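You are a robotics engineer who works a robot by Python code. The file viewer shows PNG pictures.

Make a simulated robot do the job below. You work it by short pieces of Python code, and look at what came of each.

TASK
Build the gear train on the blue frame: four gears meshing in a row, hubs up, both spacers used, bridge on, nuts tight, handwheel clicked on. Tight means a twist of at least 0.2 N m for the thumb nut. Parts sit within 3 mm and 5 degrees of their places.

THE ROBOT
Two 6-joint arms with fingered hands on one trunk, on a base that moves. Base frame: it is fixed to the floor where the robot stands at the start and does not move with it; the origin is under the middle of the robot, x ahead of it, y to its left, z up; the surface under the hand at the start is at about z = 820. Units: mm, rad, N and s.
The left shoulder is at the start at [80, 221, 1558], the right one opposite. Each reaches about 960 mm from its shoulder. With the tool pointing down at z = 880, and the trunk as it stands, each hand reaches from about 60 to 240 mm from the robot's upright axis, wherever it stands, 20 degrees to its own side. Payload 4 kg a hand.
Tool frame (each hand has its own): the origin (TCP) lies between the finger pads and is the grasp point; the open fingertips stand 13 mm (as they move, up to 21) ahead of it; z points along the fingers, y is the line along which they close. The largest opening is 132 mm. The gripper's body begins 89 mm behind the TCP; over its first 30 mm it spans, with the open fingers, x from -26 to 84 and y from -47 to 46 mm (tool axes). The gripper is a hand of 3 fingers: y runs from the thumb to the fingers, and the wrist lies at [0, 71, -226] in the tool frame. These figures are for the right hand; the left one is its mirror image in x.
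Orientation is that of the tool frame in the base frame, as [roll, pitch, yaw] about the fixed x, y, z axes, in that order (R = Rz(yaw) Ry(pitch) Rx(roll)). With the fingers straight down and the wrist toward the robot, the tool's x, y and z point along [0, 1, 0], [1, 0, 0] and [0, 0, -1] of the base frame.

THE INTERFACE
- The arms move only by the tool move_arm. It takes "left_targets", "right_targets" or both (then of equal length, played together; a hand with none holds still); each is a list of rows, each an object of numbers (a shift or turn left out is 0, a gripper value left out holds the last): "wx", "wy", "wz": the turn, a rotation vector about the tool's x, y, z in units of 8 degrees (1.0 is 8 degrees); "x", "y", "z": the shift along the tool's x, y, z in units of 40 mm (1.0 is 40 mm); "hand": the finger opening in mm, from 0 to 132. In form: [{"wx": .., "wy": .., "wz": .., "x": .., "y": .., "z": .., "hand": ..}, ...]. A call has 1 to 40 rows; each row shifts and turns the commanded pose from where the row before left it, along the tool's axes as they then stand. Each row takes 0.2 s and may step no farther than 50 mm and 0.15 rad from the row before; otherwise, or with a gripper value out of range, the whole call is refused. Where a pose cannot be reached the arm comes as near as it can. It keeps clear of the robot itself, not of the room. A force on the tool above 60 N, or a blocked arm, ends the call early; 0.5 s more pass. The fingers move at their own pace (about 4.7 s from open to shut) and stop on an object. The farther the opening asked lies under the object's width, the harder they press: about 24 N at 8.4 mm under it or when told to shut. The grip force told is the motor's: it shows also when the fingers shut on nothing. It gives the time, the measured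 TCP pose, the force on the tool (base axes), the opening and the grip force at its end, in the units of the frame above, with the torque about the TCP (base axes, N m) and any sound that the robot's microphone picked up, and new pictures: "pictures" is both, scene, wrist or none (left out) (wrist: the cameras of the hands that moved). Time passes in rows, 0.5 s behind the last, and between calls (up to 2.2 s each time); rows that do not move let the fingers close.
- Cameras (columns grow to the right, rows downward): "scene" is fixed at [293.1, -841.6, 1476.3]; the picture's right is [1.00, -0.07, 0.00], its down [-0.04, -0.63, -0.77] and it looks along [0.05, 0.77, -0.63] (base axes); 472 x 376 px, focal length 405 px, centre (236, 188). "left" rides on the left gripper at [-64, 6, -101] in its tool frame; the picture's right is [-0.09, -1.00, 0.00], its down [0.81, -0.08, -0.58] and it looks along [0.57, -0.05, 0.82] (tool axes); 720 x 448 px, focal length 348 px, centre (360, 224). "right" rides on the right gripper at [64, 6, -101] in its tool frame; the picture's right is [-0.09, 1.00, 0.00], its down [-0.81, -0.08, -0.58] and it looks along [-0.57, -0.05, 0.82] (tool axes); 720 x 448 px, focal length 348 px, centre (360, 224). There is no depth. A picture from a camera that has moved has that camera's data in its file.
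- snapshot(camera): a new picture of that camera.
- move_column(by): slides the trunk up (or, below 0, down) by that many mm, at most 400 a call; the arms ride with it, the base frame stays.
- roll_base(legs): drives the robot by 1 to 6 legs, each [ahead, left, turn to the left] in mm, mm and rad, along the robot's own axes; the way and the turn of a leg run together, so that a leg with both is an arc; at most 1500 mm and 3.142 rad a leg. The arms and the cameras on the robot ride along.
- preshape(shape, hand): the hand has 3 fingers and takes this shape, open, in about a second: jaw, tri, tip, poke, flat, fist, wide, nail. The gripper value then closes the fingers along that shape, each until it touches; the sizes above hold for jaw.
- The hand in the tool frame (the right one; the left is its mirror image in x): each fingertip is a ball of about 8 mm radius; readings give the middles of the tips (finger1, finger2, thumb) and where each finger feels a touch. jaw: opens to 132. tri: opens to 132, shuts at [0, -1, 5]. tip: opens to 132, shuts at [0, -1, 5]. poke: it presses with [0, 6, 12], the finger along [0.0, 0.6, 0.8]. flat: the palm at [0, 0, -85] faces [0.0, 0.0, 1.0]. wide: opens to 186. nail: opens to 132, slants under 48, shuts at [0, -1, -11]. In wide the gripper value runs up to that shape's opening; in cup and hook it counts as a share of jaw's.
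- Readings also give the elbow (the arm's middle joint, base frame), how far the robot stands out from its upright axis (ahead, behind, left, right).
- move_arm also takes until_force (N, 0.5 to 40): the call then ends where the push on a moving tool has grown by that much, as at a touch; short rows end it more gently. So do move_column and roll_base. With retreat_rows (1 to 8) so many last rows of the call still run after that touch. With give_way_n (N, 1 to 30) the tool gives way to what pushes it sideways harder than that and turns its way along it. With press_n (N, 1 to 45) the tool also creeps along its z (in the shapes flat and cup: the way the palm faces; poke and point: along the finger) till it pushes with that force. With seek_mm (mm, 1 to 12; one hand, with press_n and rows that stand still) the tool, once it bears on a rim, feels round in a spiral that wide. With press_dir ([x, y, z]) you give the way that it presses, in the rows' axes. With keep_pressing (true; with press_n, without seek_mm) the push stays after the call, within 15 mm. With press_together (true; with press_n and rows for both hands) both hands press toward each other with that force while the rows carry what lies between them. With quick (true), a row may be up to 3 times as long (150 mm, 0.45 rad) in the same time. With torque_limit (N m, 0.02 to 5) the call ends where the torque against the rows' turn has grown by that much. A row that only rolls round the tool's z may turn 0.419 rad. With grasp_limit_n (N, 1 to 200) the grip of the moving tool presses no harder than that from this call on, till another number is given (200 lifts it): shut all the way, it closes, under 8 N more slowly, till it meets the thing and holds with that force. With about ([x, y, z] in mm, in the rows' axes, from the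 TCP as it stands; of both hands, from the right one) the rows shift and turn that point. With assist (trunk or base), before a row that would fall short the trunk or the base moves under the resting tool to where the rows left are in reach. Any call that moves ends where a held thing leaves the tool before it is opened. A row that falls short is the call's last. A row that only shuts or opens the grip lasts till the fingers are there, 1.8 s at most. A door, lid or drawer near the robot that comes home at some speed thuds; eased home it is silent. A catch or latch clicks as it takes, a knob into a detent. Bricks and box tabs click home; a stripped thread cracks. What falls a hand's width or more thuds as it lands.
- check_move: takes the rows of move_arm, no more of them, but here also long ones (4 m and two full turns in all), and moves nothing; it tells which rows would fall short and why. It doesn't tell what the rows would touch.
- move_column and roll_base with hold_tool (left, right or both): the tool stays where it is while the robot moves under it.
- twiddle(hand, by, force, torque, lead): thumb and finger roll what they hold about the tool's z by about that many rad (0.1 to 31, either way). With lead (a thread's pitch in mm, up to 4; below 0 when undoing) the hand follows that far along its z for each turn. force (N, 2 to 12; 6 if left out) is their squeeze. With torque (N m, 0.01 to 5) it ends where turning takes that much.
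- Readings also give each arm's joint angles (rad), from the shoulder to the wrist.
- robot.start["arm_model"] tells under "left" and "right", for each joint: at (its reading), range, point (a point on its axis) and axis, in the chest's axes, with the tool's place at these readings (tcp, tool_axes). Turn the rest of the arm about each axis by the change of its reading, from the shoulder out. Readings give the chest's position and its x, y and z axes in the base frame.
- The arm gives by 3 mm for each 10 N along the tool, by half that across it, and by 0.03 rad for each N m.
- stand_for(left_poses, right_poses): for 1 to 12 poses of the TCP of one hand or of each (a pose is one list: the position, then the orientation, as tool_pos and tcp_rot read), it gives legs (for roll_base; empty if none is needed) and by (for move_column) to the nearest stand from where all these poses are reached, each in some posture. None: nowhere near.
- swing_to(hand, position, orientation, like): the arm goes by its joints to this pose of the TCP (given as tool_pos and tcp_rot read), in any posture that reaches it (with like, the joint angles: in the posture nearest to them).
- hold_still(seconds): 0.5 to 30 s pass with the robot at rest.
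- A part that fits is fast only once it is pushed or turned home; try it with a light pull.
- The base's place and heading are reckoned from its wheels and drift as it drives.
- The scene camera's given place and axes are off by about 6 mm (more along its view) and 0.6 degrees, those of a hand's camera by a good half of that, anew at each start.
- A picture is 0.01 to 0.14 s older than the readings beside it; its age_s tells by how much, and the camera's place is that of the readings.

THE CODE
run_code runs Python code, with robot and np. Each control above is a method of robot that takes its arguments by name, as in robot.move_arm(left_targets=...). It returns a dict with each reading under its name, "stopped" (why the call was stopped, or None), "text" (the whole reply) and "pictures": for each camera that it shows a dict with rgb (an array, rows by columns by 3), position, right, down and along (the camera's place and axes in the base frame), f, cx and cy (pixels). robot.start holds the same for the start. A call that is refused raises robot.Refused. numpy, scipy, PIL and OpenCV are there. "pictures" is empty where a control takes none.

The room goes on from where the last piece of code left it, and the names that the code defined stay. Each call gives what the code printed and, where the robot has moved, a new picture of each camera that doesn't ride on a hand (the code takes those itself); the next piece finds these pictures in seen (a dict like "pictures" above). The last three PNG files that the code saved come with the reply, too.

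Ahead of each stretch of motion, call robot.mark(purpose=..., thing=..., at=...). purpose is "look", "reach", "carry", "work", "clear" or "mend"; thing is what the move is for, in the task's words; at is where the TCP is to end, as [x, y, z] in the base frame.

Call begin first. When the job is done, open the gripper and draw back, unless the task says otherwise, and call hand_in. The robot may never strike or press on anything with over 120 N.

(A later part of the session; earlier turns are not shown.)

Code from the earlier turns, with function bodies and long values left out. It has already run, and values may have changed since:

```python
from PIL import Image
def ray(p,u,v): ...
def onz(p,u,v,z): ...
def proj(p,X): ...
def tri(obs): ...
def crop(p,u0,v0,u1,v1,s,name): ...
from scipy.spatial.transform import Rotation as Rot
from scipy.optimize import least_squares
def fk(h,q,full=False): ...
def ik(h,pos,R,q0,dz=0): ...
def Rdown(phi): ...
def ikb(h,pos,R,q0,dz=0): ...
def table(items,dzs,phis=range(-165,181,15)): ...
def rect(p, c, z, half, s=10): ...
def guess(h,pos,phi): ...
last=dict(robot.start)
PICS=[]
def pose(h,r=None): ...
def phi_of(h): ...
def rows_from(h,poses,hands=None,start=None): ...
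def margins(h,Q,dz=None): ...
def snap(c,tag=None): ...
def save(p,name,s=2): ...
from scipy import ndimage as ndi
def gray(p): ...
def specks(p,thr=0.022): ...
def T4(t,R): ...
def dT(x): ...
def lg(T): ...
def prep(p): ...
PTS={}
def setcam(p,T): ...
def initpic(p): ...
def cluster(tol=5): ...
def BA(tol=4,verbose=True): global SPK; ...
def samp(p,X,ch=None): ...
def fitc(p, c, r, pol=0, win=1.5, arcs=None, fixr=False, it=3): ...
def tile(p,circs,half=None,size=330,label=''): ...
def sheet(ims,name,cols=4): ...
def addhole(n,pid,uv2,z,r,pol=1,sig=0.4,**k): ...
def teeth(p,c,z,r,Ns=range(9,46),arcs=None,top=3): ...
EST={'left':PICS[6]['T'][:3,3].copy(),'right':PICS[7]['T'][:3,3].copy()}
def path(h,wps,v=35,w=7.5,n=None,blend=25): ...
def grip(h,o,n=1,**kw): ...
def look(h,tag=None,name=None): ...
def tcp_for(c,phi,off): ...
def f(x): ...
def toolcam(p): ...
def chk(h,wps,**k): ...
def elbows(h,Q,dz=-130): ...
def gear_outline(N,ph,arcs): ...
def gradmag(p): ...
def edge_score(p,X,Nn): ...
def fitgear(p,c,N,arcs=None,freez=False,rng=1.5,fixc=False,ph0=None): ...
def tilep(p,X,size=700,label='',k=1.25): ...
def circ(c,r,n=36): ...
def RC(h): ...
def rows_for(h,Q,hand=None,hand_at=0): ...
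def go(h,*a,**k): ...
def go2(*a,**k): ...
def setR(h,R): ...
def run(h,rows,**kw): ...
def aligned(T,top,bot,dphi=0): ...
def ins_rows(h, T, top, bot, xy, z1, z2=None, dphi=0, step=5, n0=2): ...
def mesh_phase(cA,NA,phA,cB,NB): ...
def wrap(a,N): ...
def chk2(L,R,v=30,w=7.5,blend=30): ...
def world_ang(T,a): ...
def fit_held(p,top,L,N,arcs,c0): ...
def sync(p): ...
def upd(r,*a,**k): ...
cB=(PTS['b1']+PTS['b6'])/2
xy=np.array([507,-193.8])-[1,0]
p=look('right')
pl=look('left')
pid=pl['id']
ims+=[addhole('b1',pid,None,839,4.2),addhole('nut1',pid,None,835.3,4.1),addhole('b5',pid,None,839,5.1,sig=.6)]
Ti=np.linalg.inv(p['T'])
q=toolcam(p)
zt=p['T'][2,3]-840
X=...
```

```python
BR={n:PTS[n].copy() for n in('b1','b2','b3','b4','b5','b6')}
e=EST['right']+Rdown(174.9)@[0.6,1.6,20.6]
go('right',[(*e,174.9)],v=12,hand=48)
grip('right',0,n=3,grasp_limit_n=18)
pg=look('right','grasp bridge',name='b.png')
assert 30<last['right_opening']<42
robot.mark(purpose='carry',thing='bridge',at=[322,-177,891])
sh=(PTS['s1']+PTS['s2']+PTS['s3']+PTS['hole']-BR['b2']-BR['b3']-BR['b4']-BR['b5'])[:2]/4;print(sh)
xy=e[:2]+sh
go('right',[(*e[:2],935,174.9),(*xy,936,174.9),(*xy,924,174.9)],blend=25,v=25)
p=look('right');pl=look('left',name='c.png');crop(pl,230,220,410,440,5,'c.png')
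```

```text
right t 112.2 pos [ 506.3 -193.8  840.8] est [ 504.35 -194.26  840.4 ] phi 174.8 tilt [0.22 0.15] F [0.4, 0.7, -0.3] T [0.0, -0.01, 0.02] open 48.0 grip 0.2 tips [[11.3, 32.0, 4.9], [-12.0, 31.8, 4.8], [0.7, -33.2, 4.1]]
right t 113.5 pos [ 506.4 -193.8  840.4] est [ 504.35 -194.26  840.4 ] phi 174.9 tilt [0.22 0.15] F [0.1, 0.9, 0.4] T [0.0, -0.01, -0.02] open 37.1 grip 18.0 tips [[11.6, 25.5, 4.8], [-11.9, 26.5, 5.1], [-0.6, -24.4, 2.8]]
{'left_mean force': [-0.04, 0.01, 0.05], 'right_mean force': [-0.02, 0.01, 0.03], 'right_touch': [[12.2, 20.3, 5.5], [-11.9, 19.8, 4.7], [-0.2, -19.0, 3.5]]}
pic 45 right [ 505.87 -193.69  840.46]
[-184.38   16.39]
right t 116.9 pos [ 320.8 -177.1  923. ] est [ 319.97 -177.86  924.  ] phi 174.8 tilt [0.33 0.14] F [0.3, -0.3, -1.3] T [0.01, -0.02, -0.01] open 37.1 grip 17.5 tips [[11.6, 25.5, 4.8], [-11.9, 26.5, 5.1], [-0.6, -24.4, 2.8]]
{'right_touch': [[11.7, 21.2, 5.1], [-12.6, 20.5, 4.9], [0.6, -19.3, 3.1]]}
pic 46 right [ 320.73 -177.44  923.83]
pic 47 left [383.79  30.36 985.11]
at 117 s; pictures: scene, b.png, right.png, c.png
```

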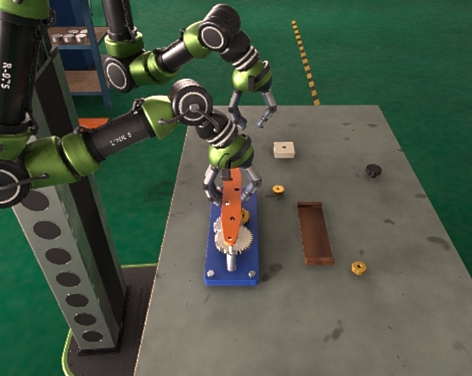

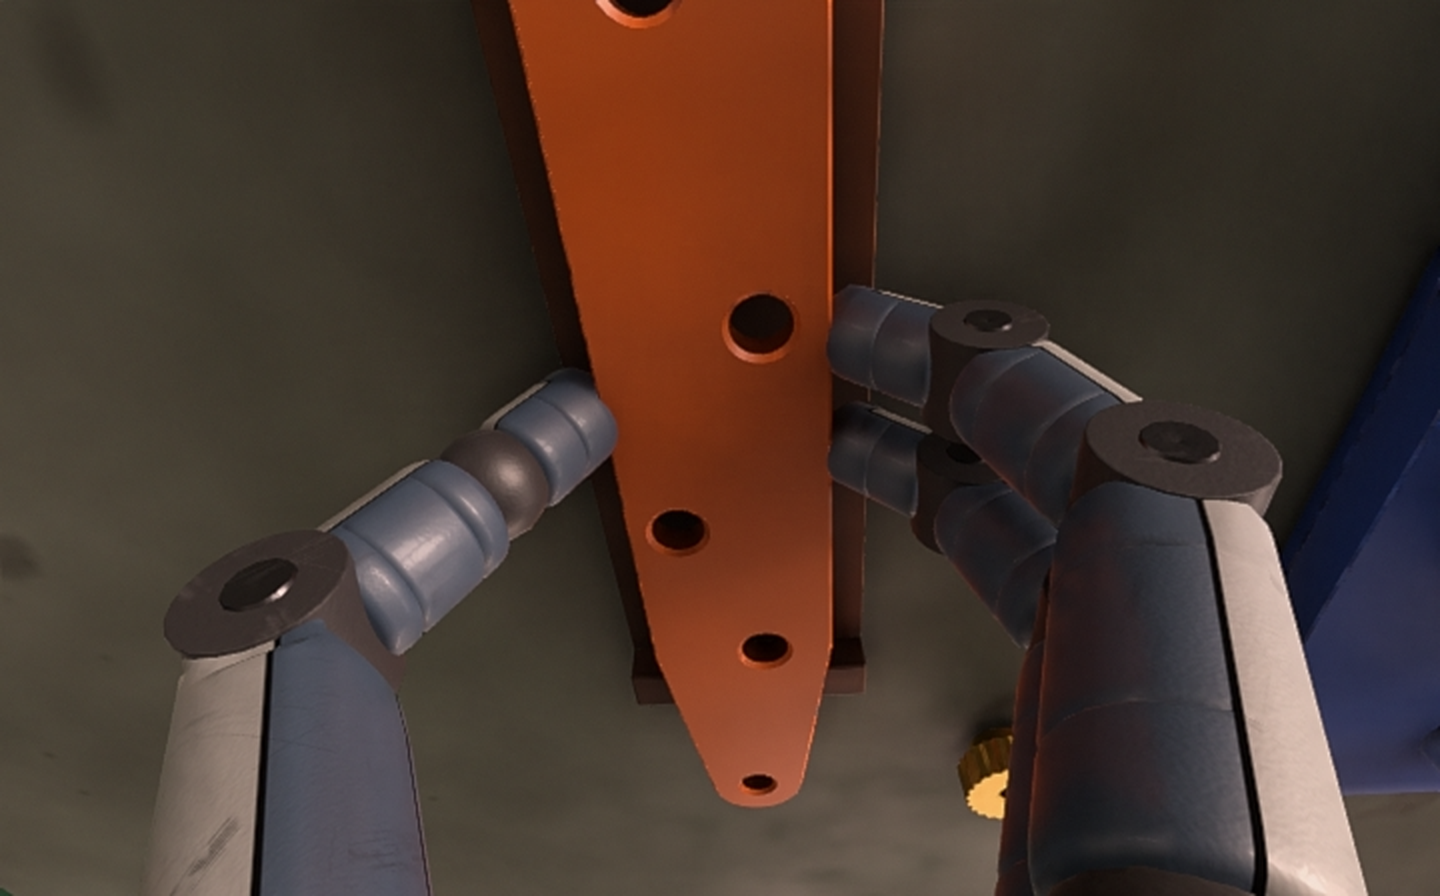

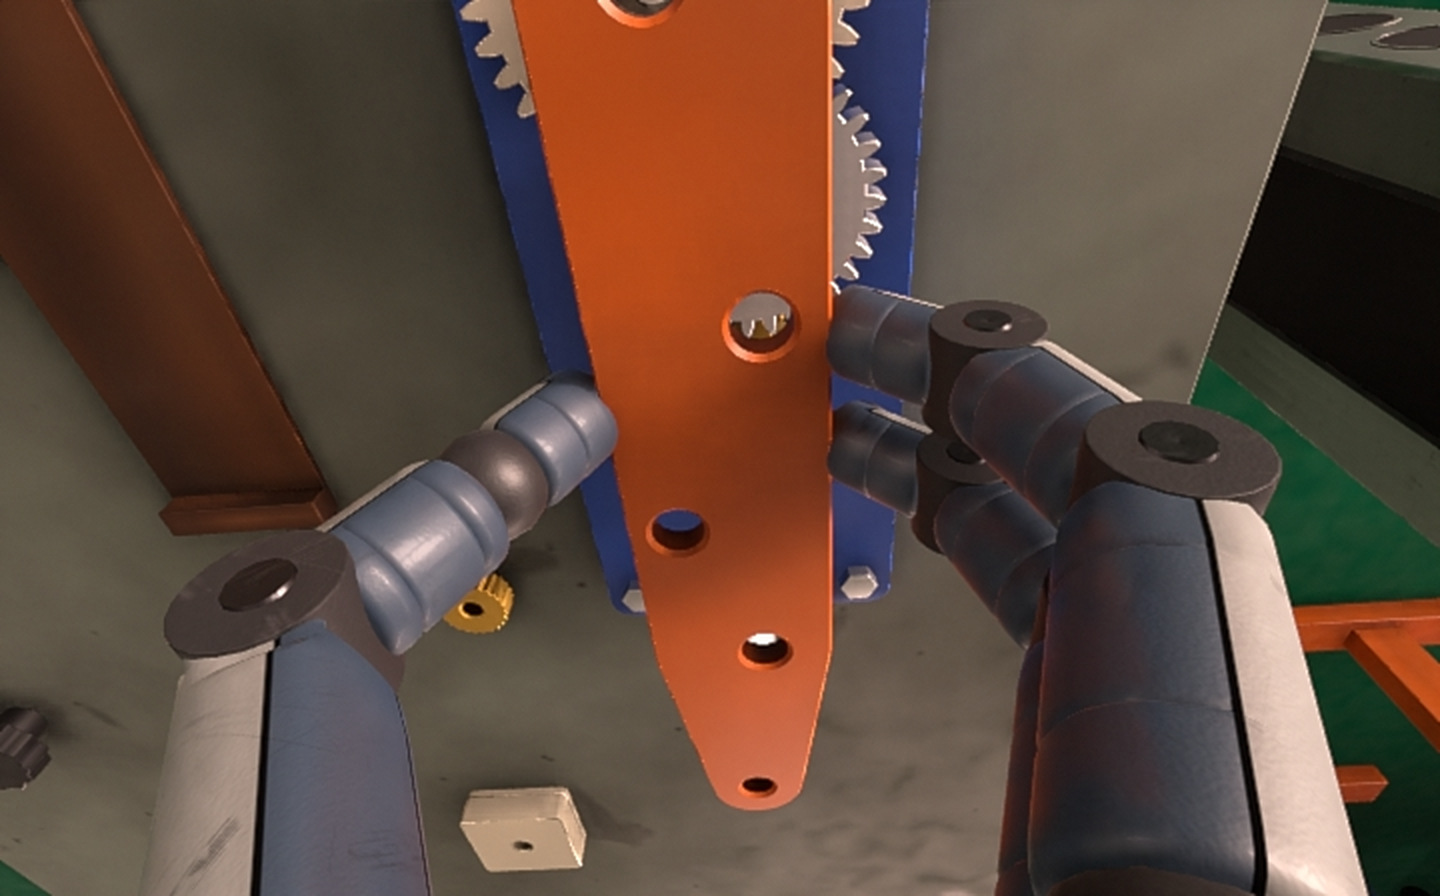

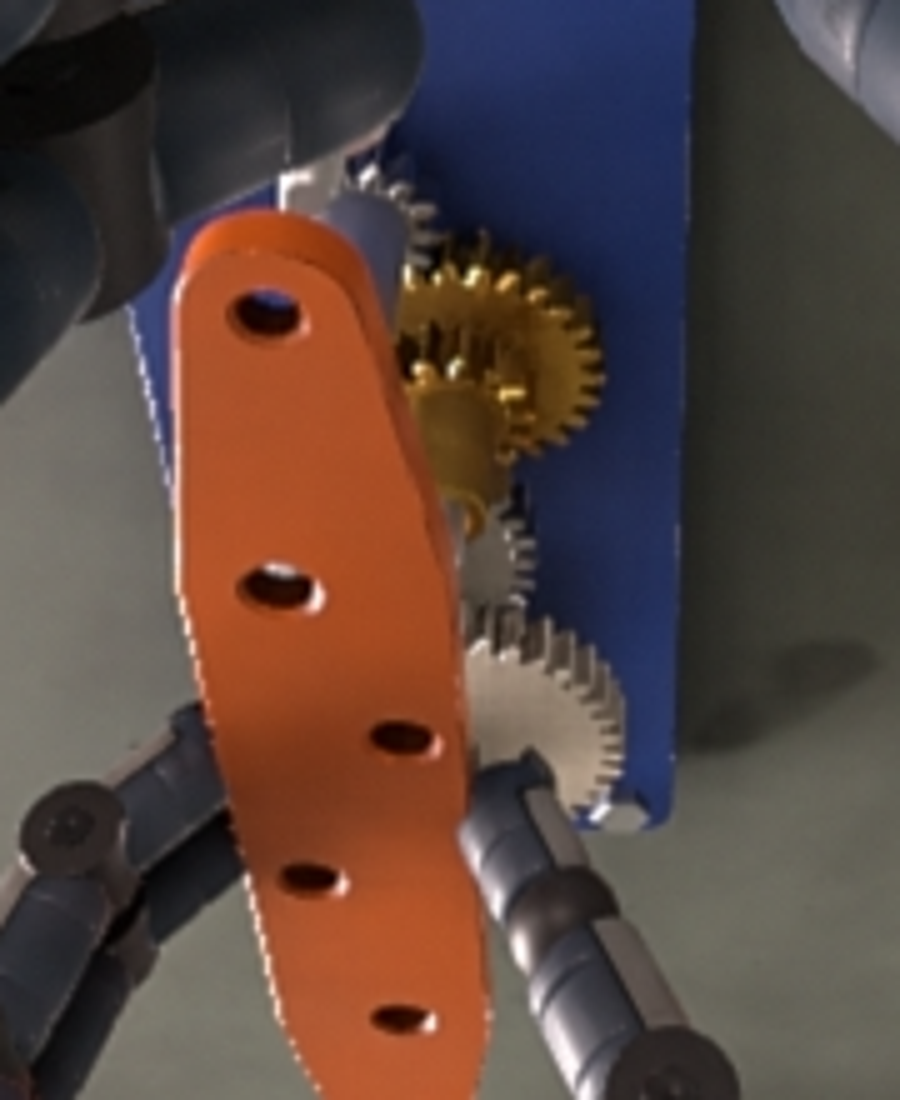

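```python
def orange(p):
    q={k:p[k] for k in('rgb','f','cx','cy','id','position','right','down','along')};f=p['rgb'].astype(float)
    q['g']=np.clip(f[...,0]-f[...,2],0,None);return q
for n in('b1','b2','b3','b4'):addhole(n,pg['id'],None,839,4.2 if n=='b1' else 5.1,sig=1.0)
ims=[addhole('nut1',p['id'],None,835.3,4.1),addhole('nut1',pl['id'],None,835.3,4.1)]
BA(2.5,False);print(p['T'][:3,3],p['x'],pl['T'][:3,3],PICS[44]['T'][:3,3])
g1=fitgear(p,np.r_[PTS['s2'][:2],856.3],32,[(135,220)],rng=1);g2=fitgear(p,np.r_[PTS['s3'][:2],867.3],38,[(0,45),(145,170)],rng=1);g3=fitgear(pl,np.r_[PTS['s1'][:2],845.2],27,[(-30,100)],rng=1);g4=fitgear(PICS[44],np.r_[PTS['s1'][:2],845.2],27,[(-30,100)],rng=1)
print(g1[0]-PTS['s2'],g2[0]-PTS['s3'],g3[0]-PTS['s1'],g4[0]-PTS['s1'])
def bridge_pose(pics,D0):
    obs=[];ims=[]
    for pp,names in pics:
        for n in names:
            c0=(D0@np.r_[BR[n],1])[:3];c,r,e_=fitc(orange(pp),c0,4.2 if n in('b1','b6') else 5.2,pol=1,win=2.2 if pp['cam']=='left' else 1.2,it=5)
            obs.append((pp,n,proj(pp,c)));ims.append(tile(pp,[(c,r)],label=n));print(pp['cam'],n,c-c0,round(r,2))
    cen=np.mean(list(BR.values()),0)
    def D(x):return D0@T4(cen,np.eye(3))@dT(x)@T4(-cen,np.eye(3))
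    s=least_squares(lambda x:np.r_[np.concatenate([(proj(pp,(D(x)@np.r_[BR[n],1])[:3])-uv)/0.4 for pp,n,uv in obs]),x/[1,1,1,15,25,15]],np.zeros(6))
    print(s.x,s.fun[:-6]*.4);return D(s.x),ims
D0=p['T']@np.linalg.inv(pg['T'])
D,ims2=bridge_pose([(p,('b1','b2','b3','b4')),(pl,('b1','b2','b3','b4','b5'))],D0)
FR=dict(b1='studL',b2='hole',b3='s1',b4='s2',b5='s3',b6='studR')
for n in FR:print(n,(D@np.r_[BR[n],1])[:3]-np.r_[PTS[FR[n]][:2],0],(D0@np.r_[BR[n],1])[:3]-np.r_[PTS[FR[n]][:2],0])
sheet(ims+ims2,'a.png')
```

```text
b1 45 [516.31 -73.25 839.  ] 4.0 0.14
b2 45 [ 506.32 -128.98  839.  ] 5.19 0.09
b3 45 [ 518.26 -167.65  839.  ] 5.28 0.04
b4 45 [ 495.54 -208.74  839.  ] 5.3 0.0
nut1 46 [445.26 -48.96 835.3 ] 4.08 0.09
nut1 47 [445.46 -48.88 835.3 ] 4.02 0.09
mounts {'left': array([ 3.86, -2.3 ,  0.87, -0.82, -3.14, -0.5 ]), 'right': array([ 0.63,  0.3 , -1.82,  3.95,  0.51, -1.78])} sd [0.27 0.9  1.23 0.51 0.59 0.54 0.26 0.9  1.23 0.57 0.56 0.55 1.51] table 819.81 n 542 med err 0.119
[ 320.67 -177.36  923.97] [-0.07  0.06 -0.14 -0.83 -0.33  0.2 ] [383.8   30.5  984.95] [383.91  30.65 984.76]
[ -0.61   0.43 -34.65] [  0.22   0.38 -23.6 ] [ -0.43   0.56 -45.83] [ -0.54   0.26 -45.83]
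right b1 [0.02 1.23 0.  ] 3.8
right b2 [-0.16  0.04  0.  ] 5.1
right b3 [-0.14 -0.04  0.  ] 5.29
right b4 [-0.35 -0.51  0.  ] 5.36
left b1 [-0.49 -1.17  0.  ] 3.83
left b2 [-0.36 -0.79  0.  ] 4.69
left b3 [-0.33 -1.35  0.  ] 4.19
left b4 [-0.6  -0.33  0.  ] 4.14
left b5 [ 0.65 -0.94  0.  ] 5.53
[ -0.24  -0.47   0.21   3.68 -16.01   0.  ] [ 0.07 -0.26  0.07  0.06 -0.05  0.01 -0.33  0.14 -0.07  0.1  -0.04  0.24
 -0.15 -0.08  0.45  0.06 -0.99 -0.28]
b1 [ -1.19  -0.29 923.54] [ -0.94   0.19 922.73]
b2 [ -0.86   0.08 923.17] [ -0.62   0.55 922.72]
b3 [ -1.59  -0.09 923.21] [ -1.35   0.38 922.72]
b4 [ -1.62  -0.15 922.6 ] [ -1.38   0.32 922.61]
b5 [ -1.78  -0.09 922.49] [ -1.54   0.39 922.56]
b6 [ -2.09   0.05 922.13] [ -1.86   0.52 922.53]
at 117 s; pictures: a.png
```

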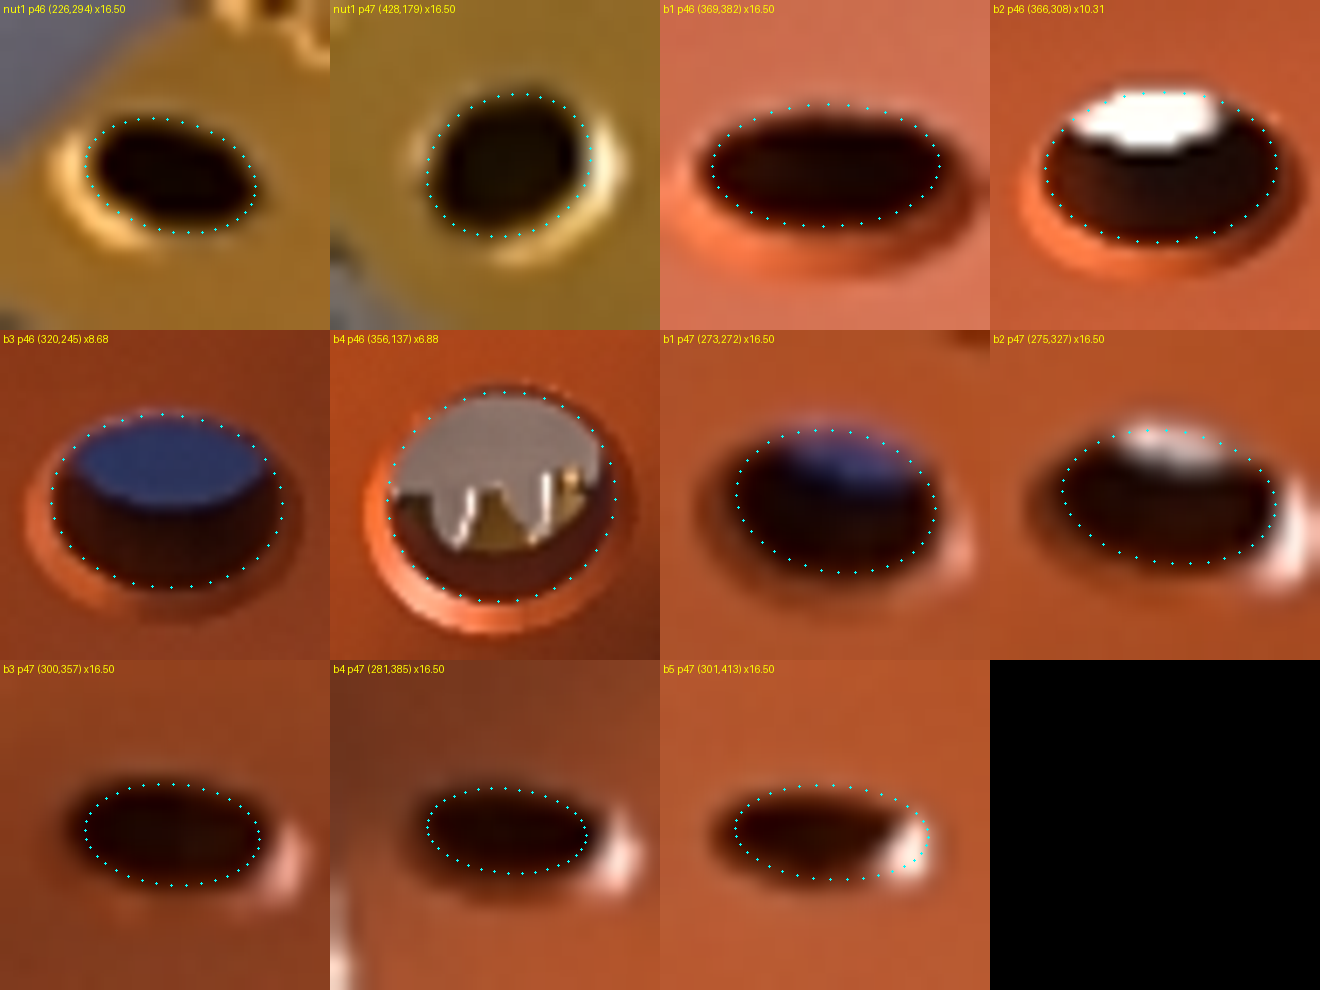

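```python
cen=np.mean(list(BR.values()),0)
def Dz(x,z):return T4(np.r_[x[:2],z]+cen*[1,1,0],Rot.from_rotvec([0,0,x[2]*1e-3]).as_matrix())@T4(-cen,np.eye(3))
s=least_squares(lambda x:np.concatenate([(Dz(x,0)@np.r_[BR[n],1])[:2]-PTS[FR[n]][:2] for n in FR]),[-184,16,0]);print(s.x,s.fun);xb=s.x
ps=[Dz(xb,z)@np.linalg.inv(D)@p['T'] for z in np.linspace(919,888,9)]
rows=rows_from('right',[(T[:3,3],T[:3,:3]) for T in ps],start=(p['T'][:3,3],p['T'][:3,:3]))
run('right',rows,until_force=8)
p=look('right');pl=look('left',name='c.png');crop(pl,230,220,410,440,5,'c.png')
```

```text
[-184.37   16.39    2.42] [-0.19 -0.16  0.38  0.16 -0.17  0.04 -0.02 -0.12  0.04 -0.02 -0.03  0.08]
right t 119.2 pos [ 322.5 -178.   890.3] est [ 321.32 -177.85  889.14] phi 174.8 tilt [-0.86 -0.27] F [-0.1, 1.5, -0.6] T [0.02, -0.02, 0.01] open 36.8 grip 18.1 tips [[11.6, 25.5, 4.8], [-11.9, 26.5, 5.1], [0.1, -25.8, 3.8]]
{'right_touch': [[12.3, 20.3, 4.4], [-12.2, 19.8, 4.4], [0.2, -20.4, 3.2]]}
pic 48 right [ 322.15 -177.91  890.57]
pic 49 left [383.55  30.55 985.21]
at 119 s; pictures: scene, right.png, c.png
```

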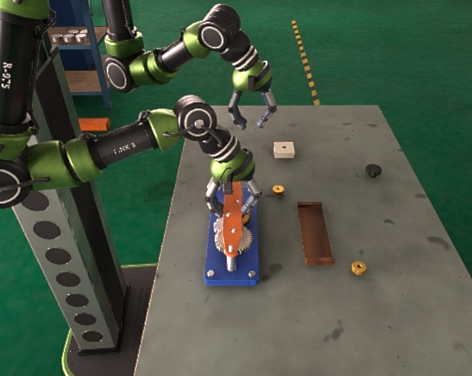

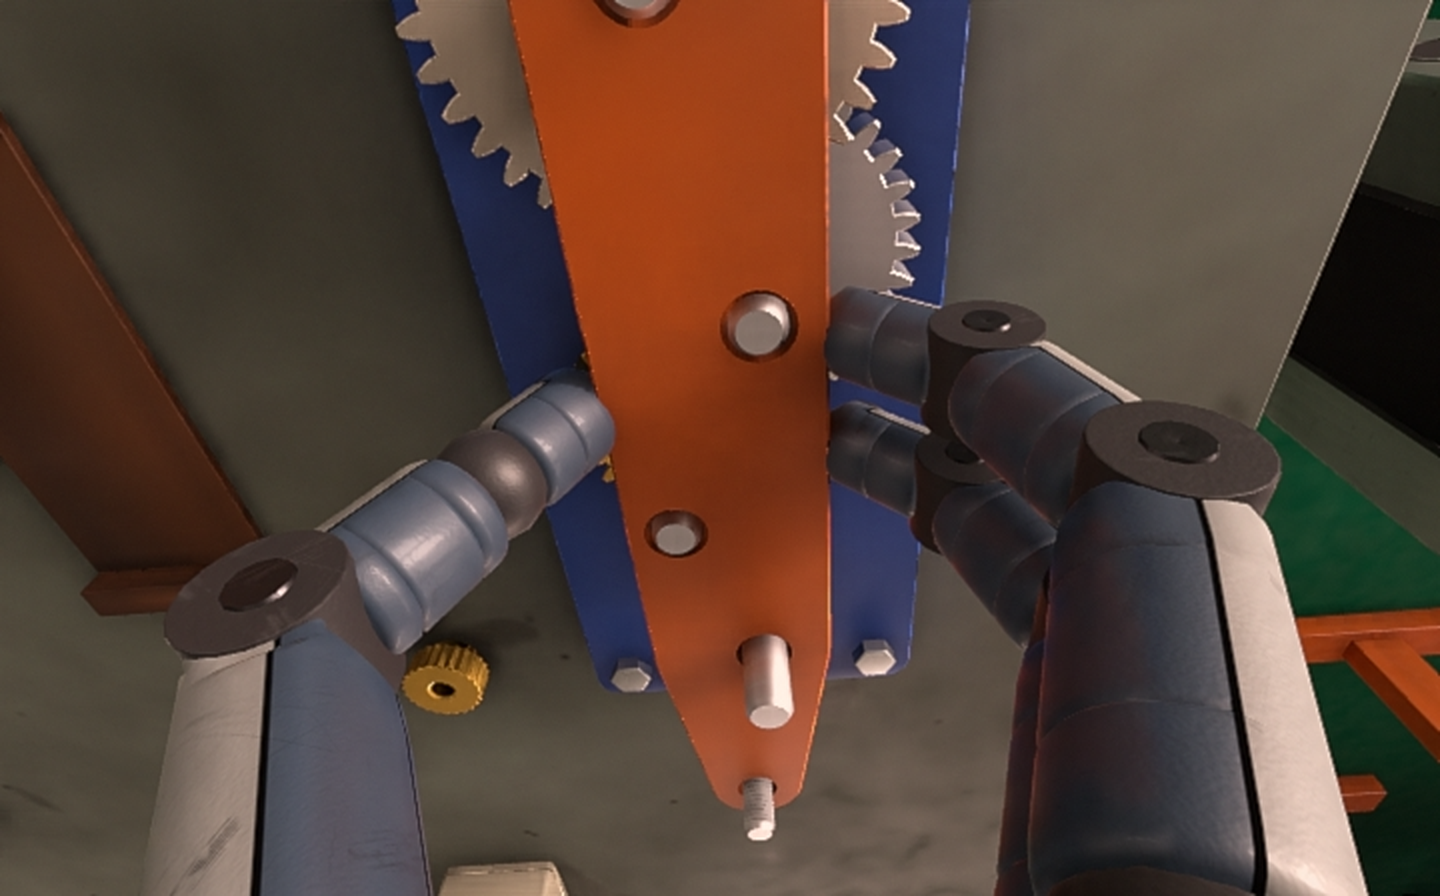

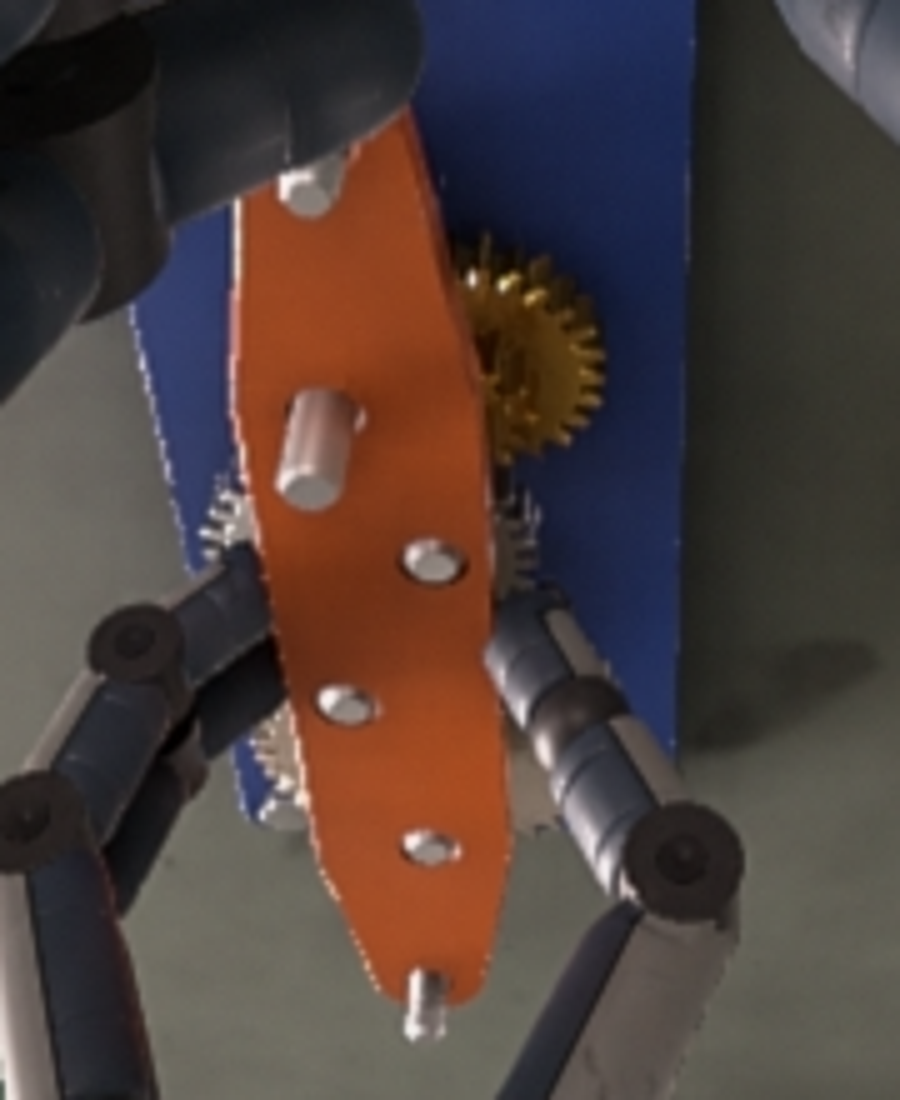

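```python
robot.mark(purpose='work',thing='bridge',at=[322,-178,889])
run('right',[{'z':1/40},{'z':1/40},{'z':0},{'z':0}],until_force=8)
p=look('right',name='b.png')
robot.mark(purpose='clear',thing='bridge',at=[322,-178,930])
run('right',[{'hand':50,'z':-1/40},{'hand':50}])
upd(robot.preshape(shape='tip',hand='right'),('right',))
p=look('right')
crop(PICS[33],600,350,690,420,12,'c.png')
```

```text
right t 120.2 pos [ 322.  -178.1  889. ] est [ 321.29 -177.86  887.14] phi 174.9 tilt [-0.64 -0.35] F [0.4, 0.5, 5.5] T [0.01, -0.02, 0.01] open 36.9 grip 18.0 tips [[11.8, 24.8, 4.6], [-11.7, 24.5, 5.1], [0.1, -25.8, 3.8]]
{'left_mean force': [-0.08, -0.04, -0.17], 'right_mean force': [-0.28, 0.34, 4.77], 'right_touch': [[12.5, 19.5, 4.7], [-12.5, 20.4, 4.9], [0.0, -19.7, 3.2]]}
pic 50 right [ 321.43 -177.58  888.83]
right t 121.3 pos [ 321.6 -176.7  888.4] est [ 321.3  -177.86  888.14] phi 174.8 tilt [-0.8  -0.16] F [-0.1, -0.9, -0.4] T [0.0, 0.01, 0.02] open 49.8 grip 0.1 tips [[12.1, 31.9, 4.4], [-12.4, 32.9, 5.1], [0.3, -33.1, 2.9]]
right t 122.2 pos [ 321.7 -176.8  888.5] est [ 321.3  -177.86  888.14] phi 174.8 tilt [-0.8  -0.16] F [-0.2, -1.1, 0.4] T [0.02, -0.01, -0.01] open 131.0 grip 0.1 tips [[12.2, 73.0, 5.7], [-12.3, 71.9, 6.1], [1.1, -73.5, 5.7]]
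pic 51 right [ 321.66 -176.91  887.96]
at 122 s; pictures: scene, b.png, right.png, c.png
```

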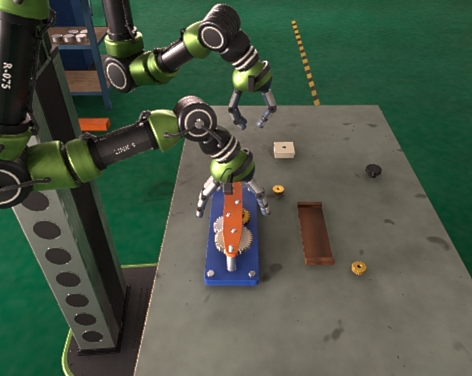

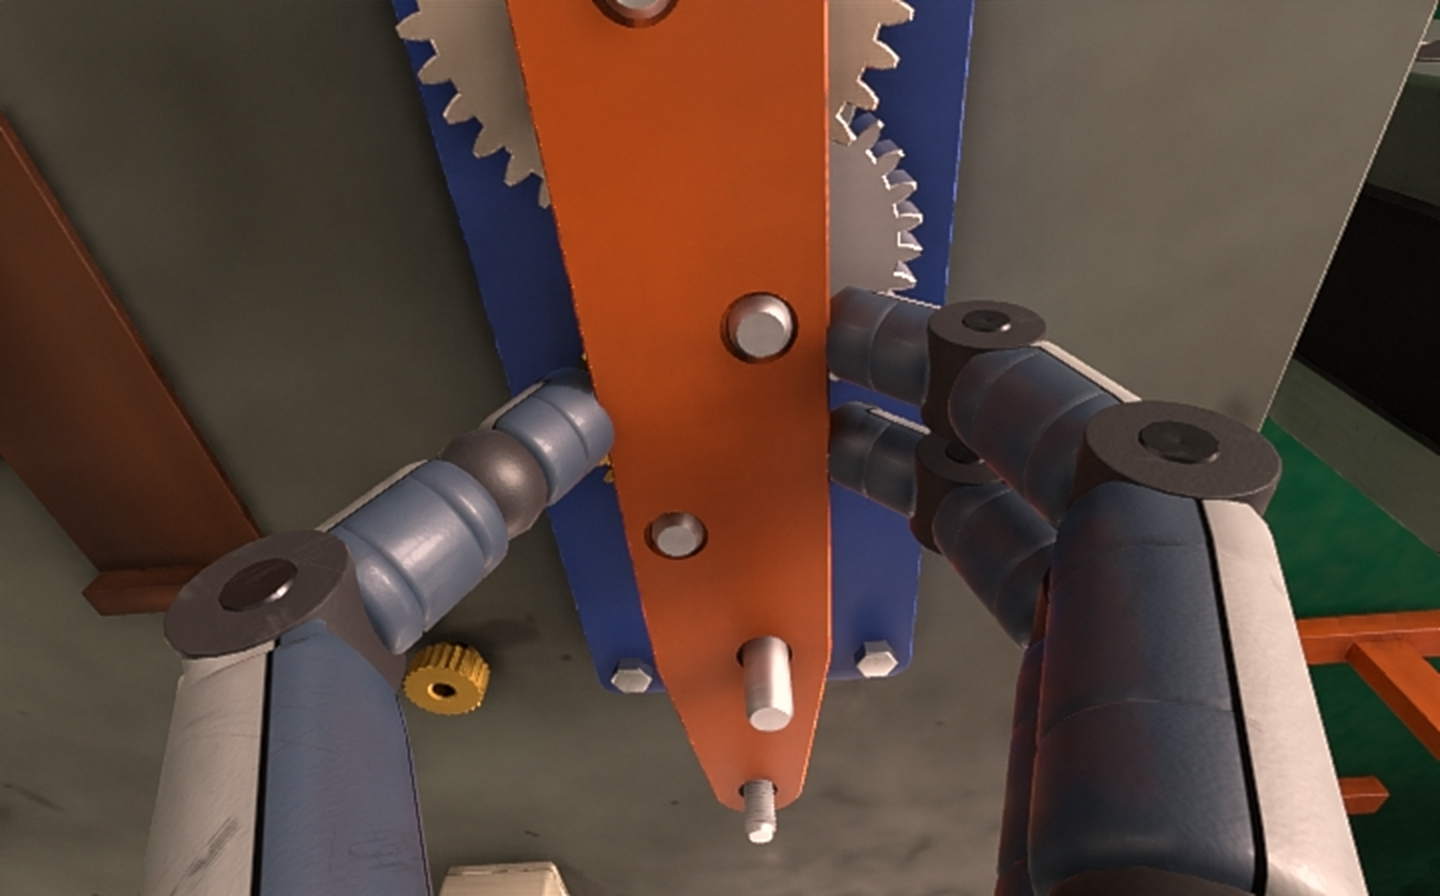

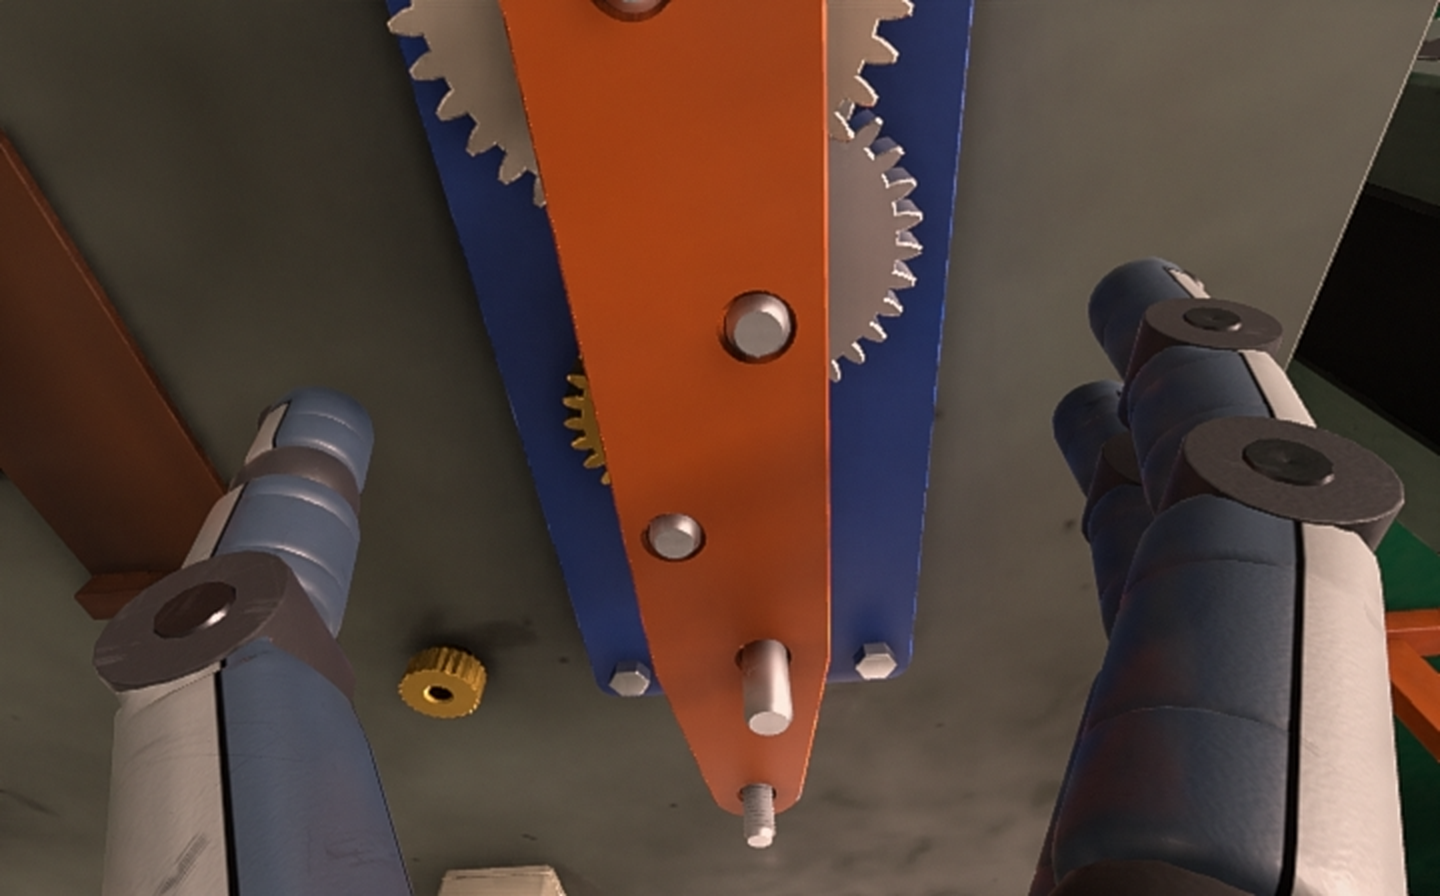

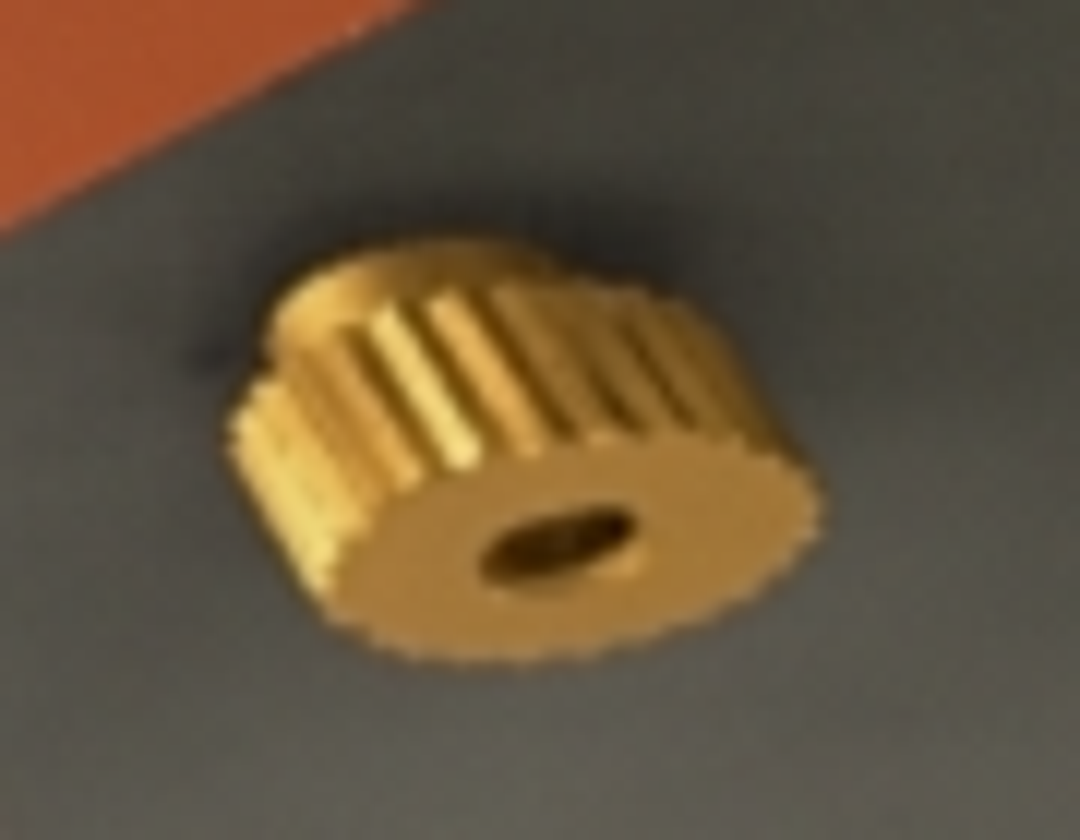

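```python
for pid,n in((33,'studR'),(34,'studR'),(12,'studL'),(51,'studL'),(26,'studR')):
    pp=PICS[pid];c=PTS[n];u=(pp['position']-c)*[1,1,0];u/=np.linalg.norm(u);zz=np.arange(891,900,.05)
    v=samp(pp,np.c_[np.tile((c+3.9*u)[:2],(len(zz),1)),zz]);v-=ndi.gaussian_filter1d(v,20);Ps=np.arange(.8,2.6,.01)
    A=[abs((v*np.hanning(len(v))*np.exp(2j*np.pi*zz/P_)).sum()) for P_ in Ps];print(pid,Ps[np.argmax(A)],max(A))
xy=tcp_for(PTS['nut2'],135,(-0.5,1.8))-[1.3,0.3]
robot.mark(purpose='reach',thing='right thumb nut',at=[*map(float,xy),837])
go('right',[(*EST['right'][:2],930,174),(xy[0]-15,xy[1]+8,905,135),(*xy,854,135)],hand=40,blend=25,v=24)
p=look('right');im=addhole('nut2',p['id'],None,835.3,4.2);BA(2.5,False)
d=(np.linalg.inv(p['T'])@np.r_[PTS['nut2'],1])[:3];print(d,PTS['nut2'])
c=PTS['nut2'];tilep(p,np.r_[circ(c,4.2),circ(np.r_[c[:2],836],14),circ(np.r_[c[:2],826],14)]).save('a.png')
```

```text
33 1.2600000000000005 261.47817877467236
34 2.2500000000000013 198.9088049640595
12 1.2600000000000005 387.13259852642983
51 1.840000000000001 134.5986264634228
26 1.980000000000001 64.59788276359265
right t 126.1 pos [ 573.4 -315.8  852.8] est [ 572.07 -316.33  854.  ] phi 134.8 tilt [ 0.19 -0.11] F [-0.2, 0.5, -0.5] T [-0.01, -0.01, -0.05] open 40.5 grip 0.1 tips [[11.8, 27.4, 5.2], [-12.3, 28.4, 5.5], [-0.2, -28.9, 3.5]]
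pic 52 right [ 571.94 -315.91  853.18]
nut2 52 [ 572.72 -313.86  835.3 ] 4.3 0.05
mounts {'left': array([ 3.86, -2.34,  0.88, -0.81, -3.18, -0.57]), 'right': array([ 0.66,  0.23, -1.83,  3.84,  0.38, -1.79])} sd [0.26 0.89 1.23 0.5  0.57 0.52 0.24 0.89 1.23 0.54 0.52 0.52 1.5 ] table 819.77 n 590 med err 0.117
[-1.96  0.97 18.02] [ 572.44 -314.35  835.19]
at 126 s; pictures: scene, right.png, a.png
```

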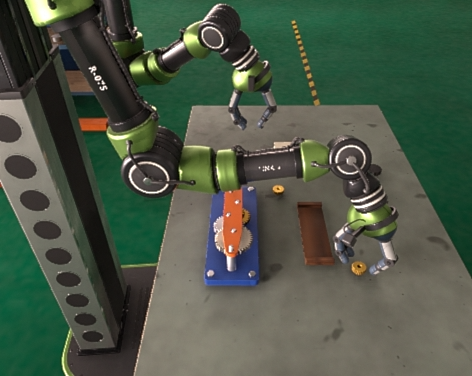

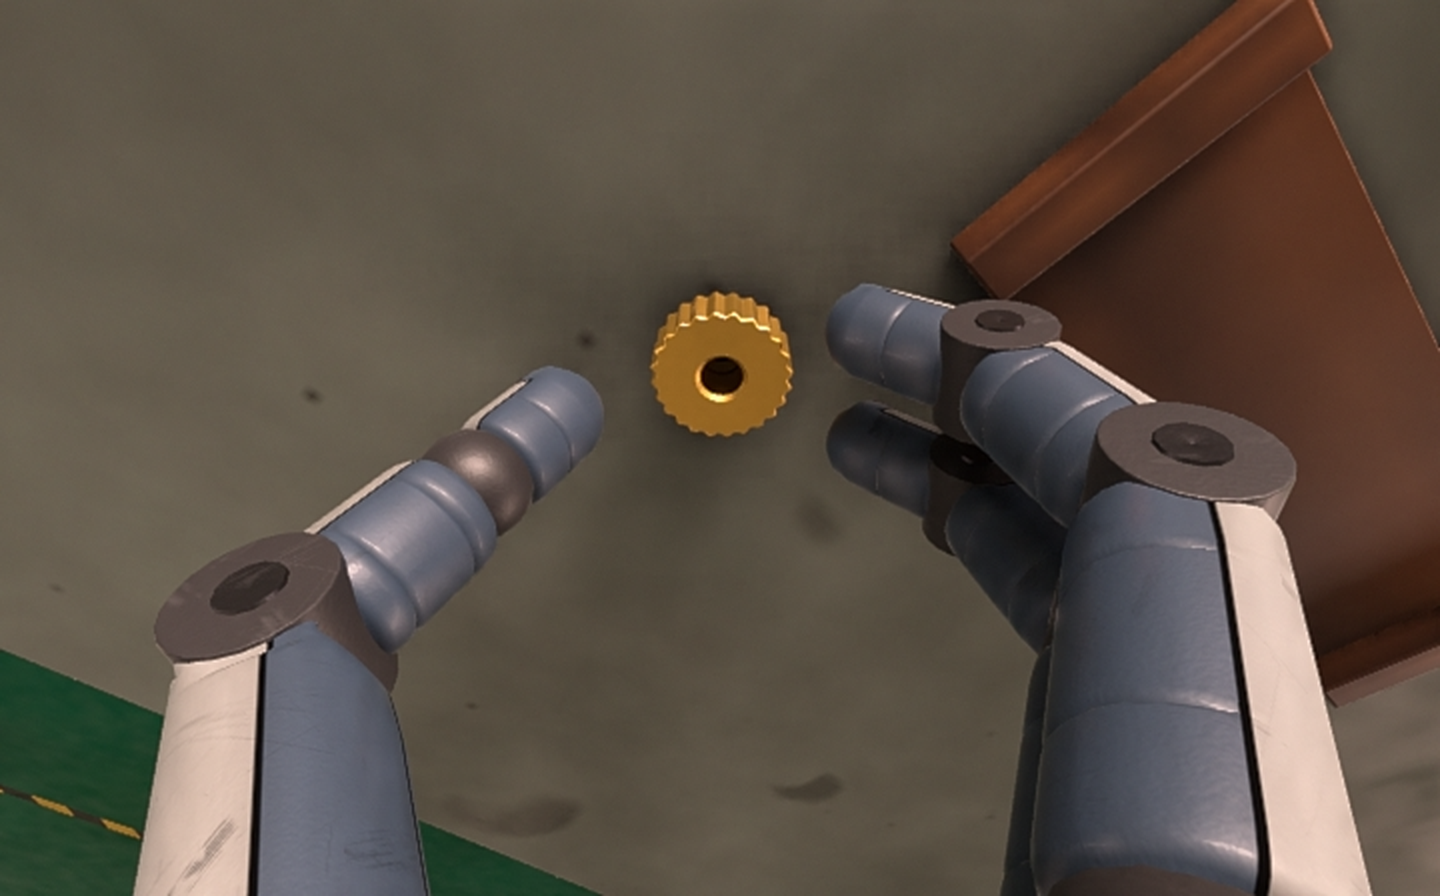

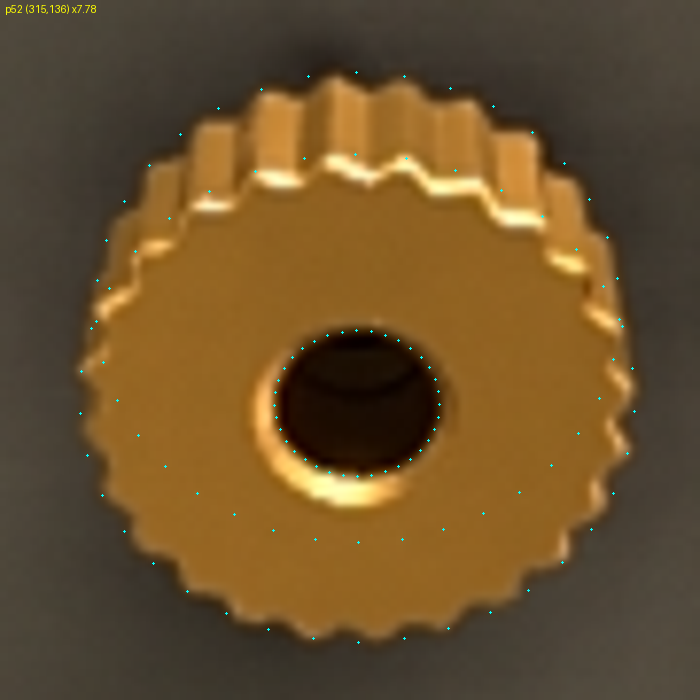

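```python
e=EST['right']+Rdown(135)@(d-[-0.4,1.6,1.5])
go('right',[(*e,135)],v=12,hand=35)
grip('right',0,n=3,grasp_limit_n=9)
pg=look('right','grasp nut2');crop(pg,260,110,460,310,4,'b.png')
assert 17<last['right_opening']<30
ph=130
xy=tcp_for(PTS['studR'],ph,(-0.8,1.6))-[0.8,0.3]
robot.mark(purpose='carry',thing='right thumb nut',at=[*map(float,xy),917])
go('right',[(*e[:2],900,135),(xy[0]+50,xy[1]-3,935,ph),(*xy,934,ph),(*xy,923,ph)],blend=25,v=30)
p=look('right');crop(p,260,110,460,310,4,'a.png')
```

```text
right t 127.4 pos [ 574.3 -315.2  837.1] est [ 573.62 -315.67  837.48] phi 134.8 tilt [ 0.19 -0.11] F [0.1, 0.0, -0.3] T [-0.03, 0.01, -0.03] open 34.6 grip 0.1 tips [[12.0, 25.4, 5.5], [-12.1, 24.7, 4.8], [-0.2, -27.6, 4.0]]
right t 129.0 pos [ 574.3 -315.7  836.6] est [ 573.62 -315.67  837.48] phi 134.8 tilt [ 0.19 -0.11] F [-0.2, -0.1, 0.6] T [0.02, 0.01, 0.04] open 21.2 grip 8.9 tips [[12.0, 17.8, 5.1], [-12.1, 18.0, 5.5], [0.1, -17.7, 3.0]]
{'left_mean force': [0.16, -0.14, -0.06], 'right_mean force': [0.01, 0.15, 0.16], 'right_touch': [[7.9, 13.3, 5.2], [-8.2, 13.1, 4.4], [0.0, -12.5, 3.7]]}
pic 53 right [ 573.48 -315.71  836.58]
right t 132.2 pos [ 312.2 -298.1  922.5] est [ 311.27 -299.02  923.  ] phi 129.8 tilt [-0.03  0.39] F [0.6, 0.5, -1.1] T [-0.01, -0.01, -0.01] open 21.2 grip 8.7 tips [[12.0, 17.8, 5.1], [-12.1, 18.0, 5.5], [0.1, -17.7, 3.0]]
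{'right_touch': [[7.8, 13.0, 5.0], [-8.2, 12.7, 5.3], [0.7, -11.4, 3.4]]}
pic 54 right [ 311.31 -299.05  922.49]
at 132 s; pictures: scene, b.png, right.png, a.png
```

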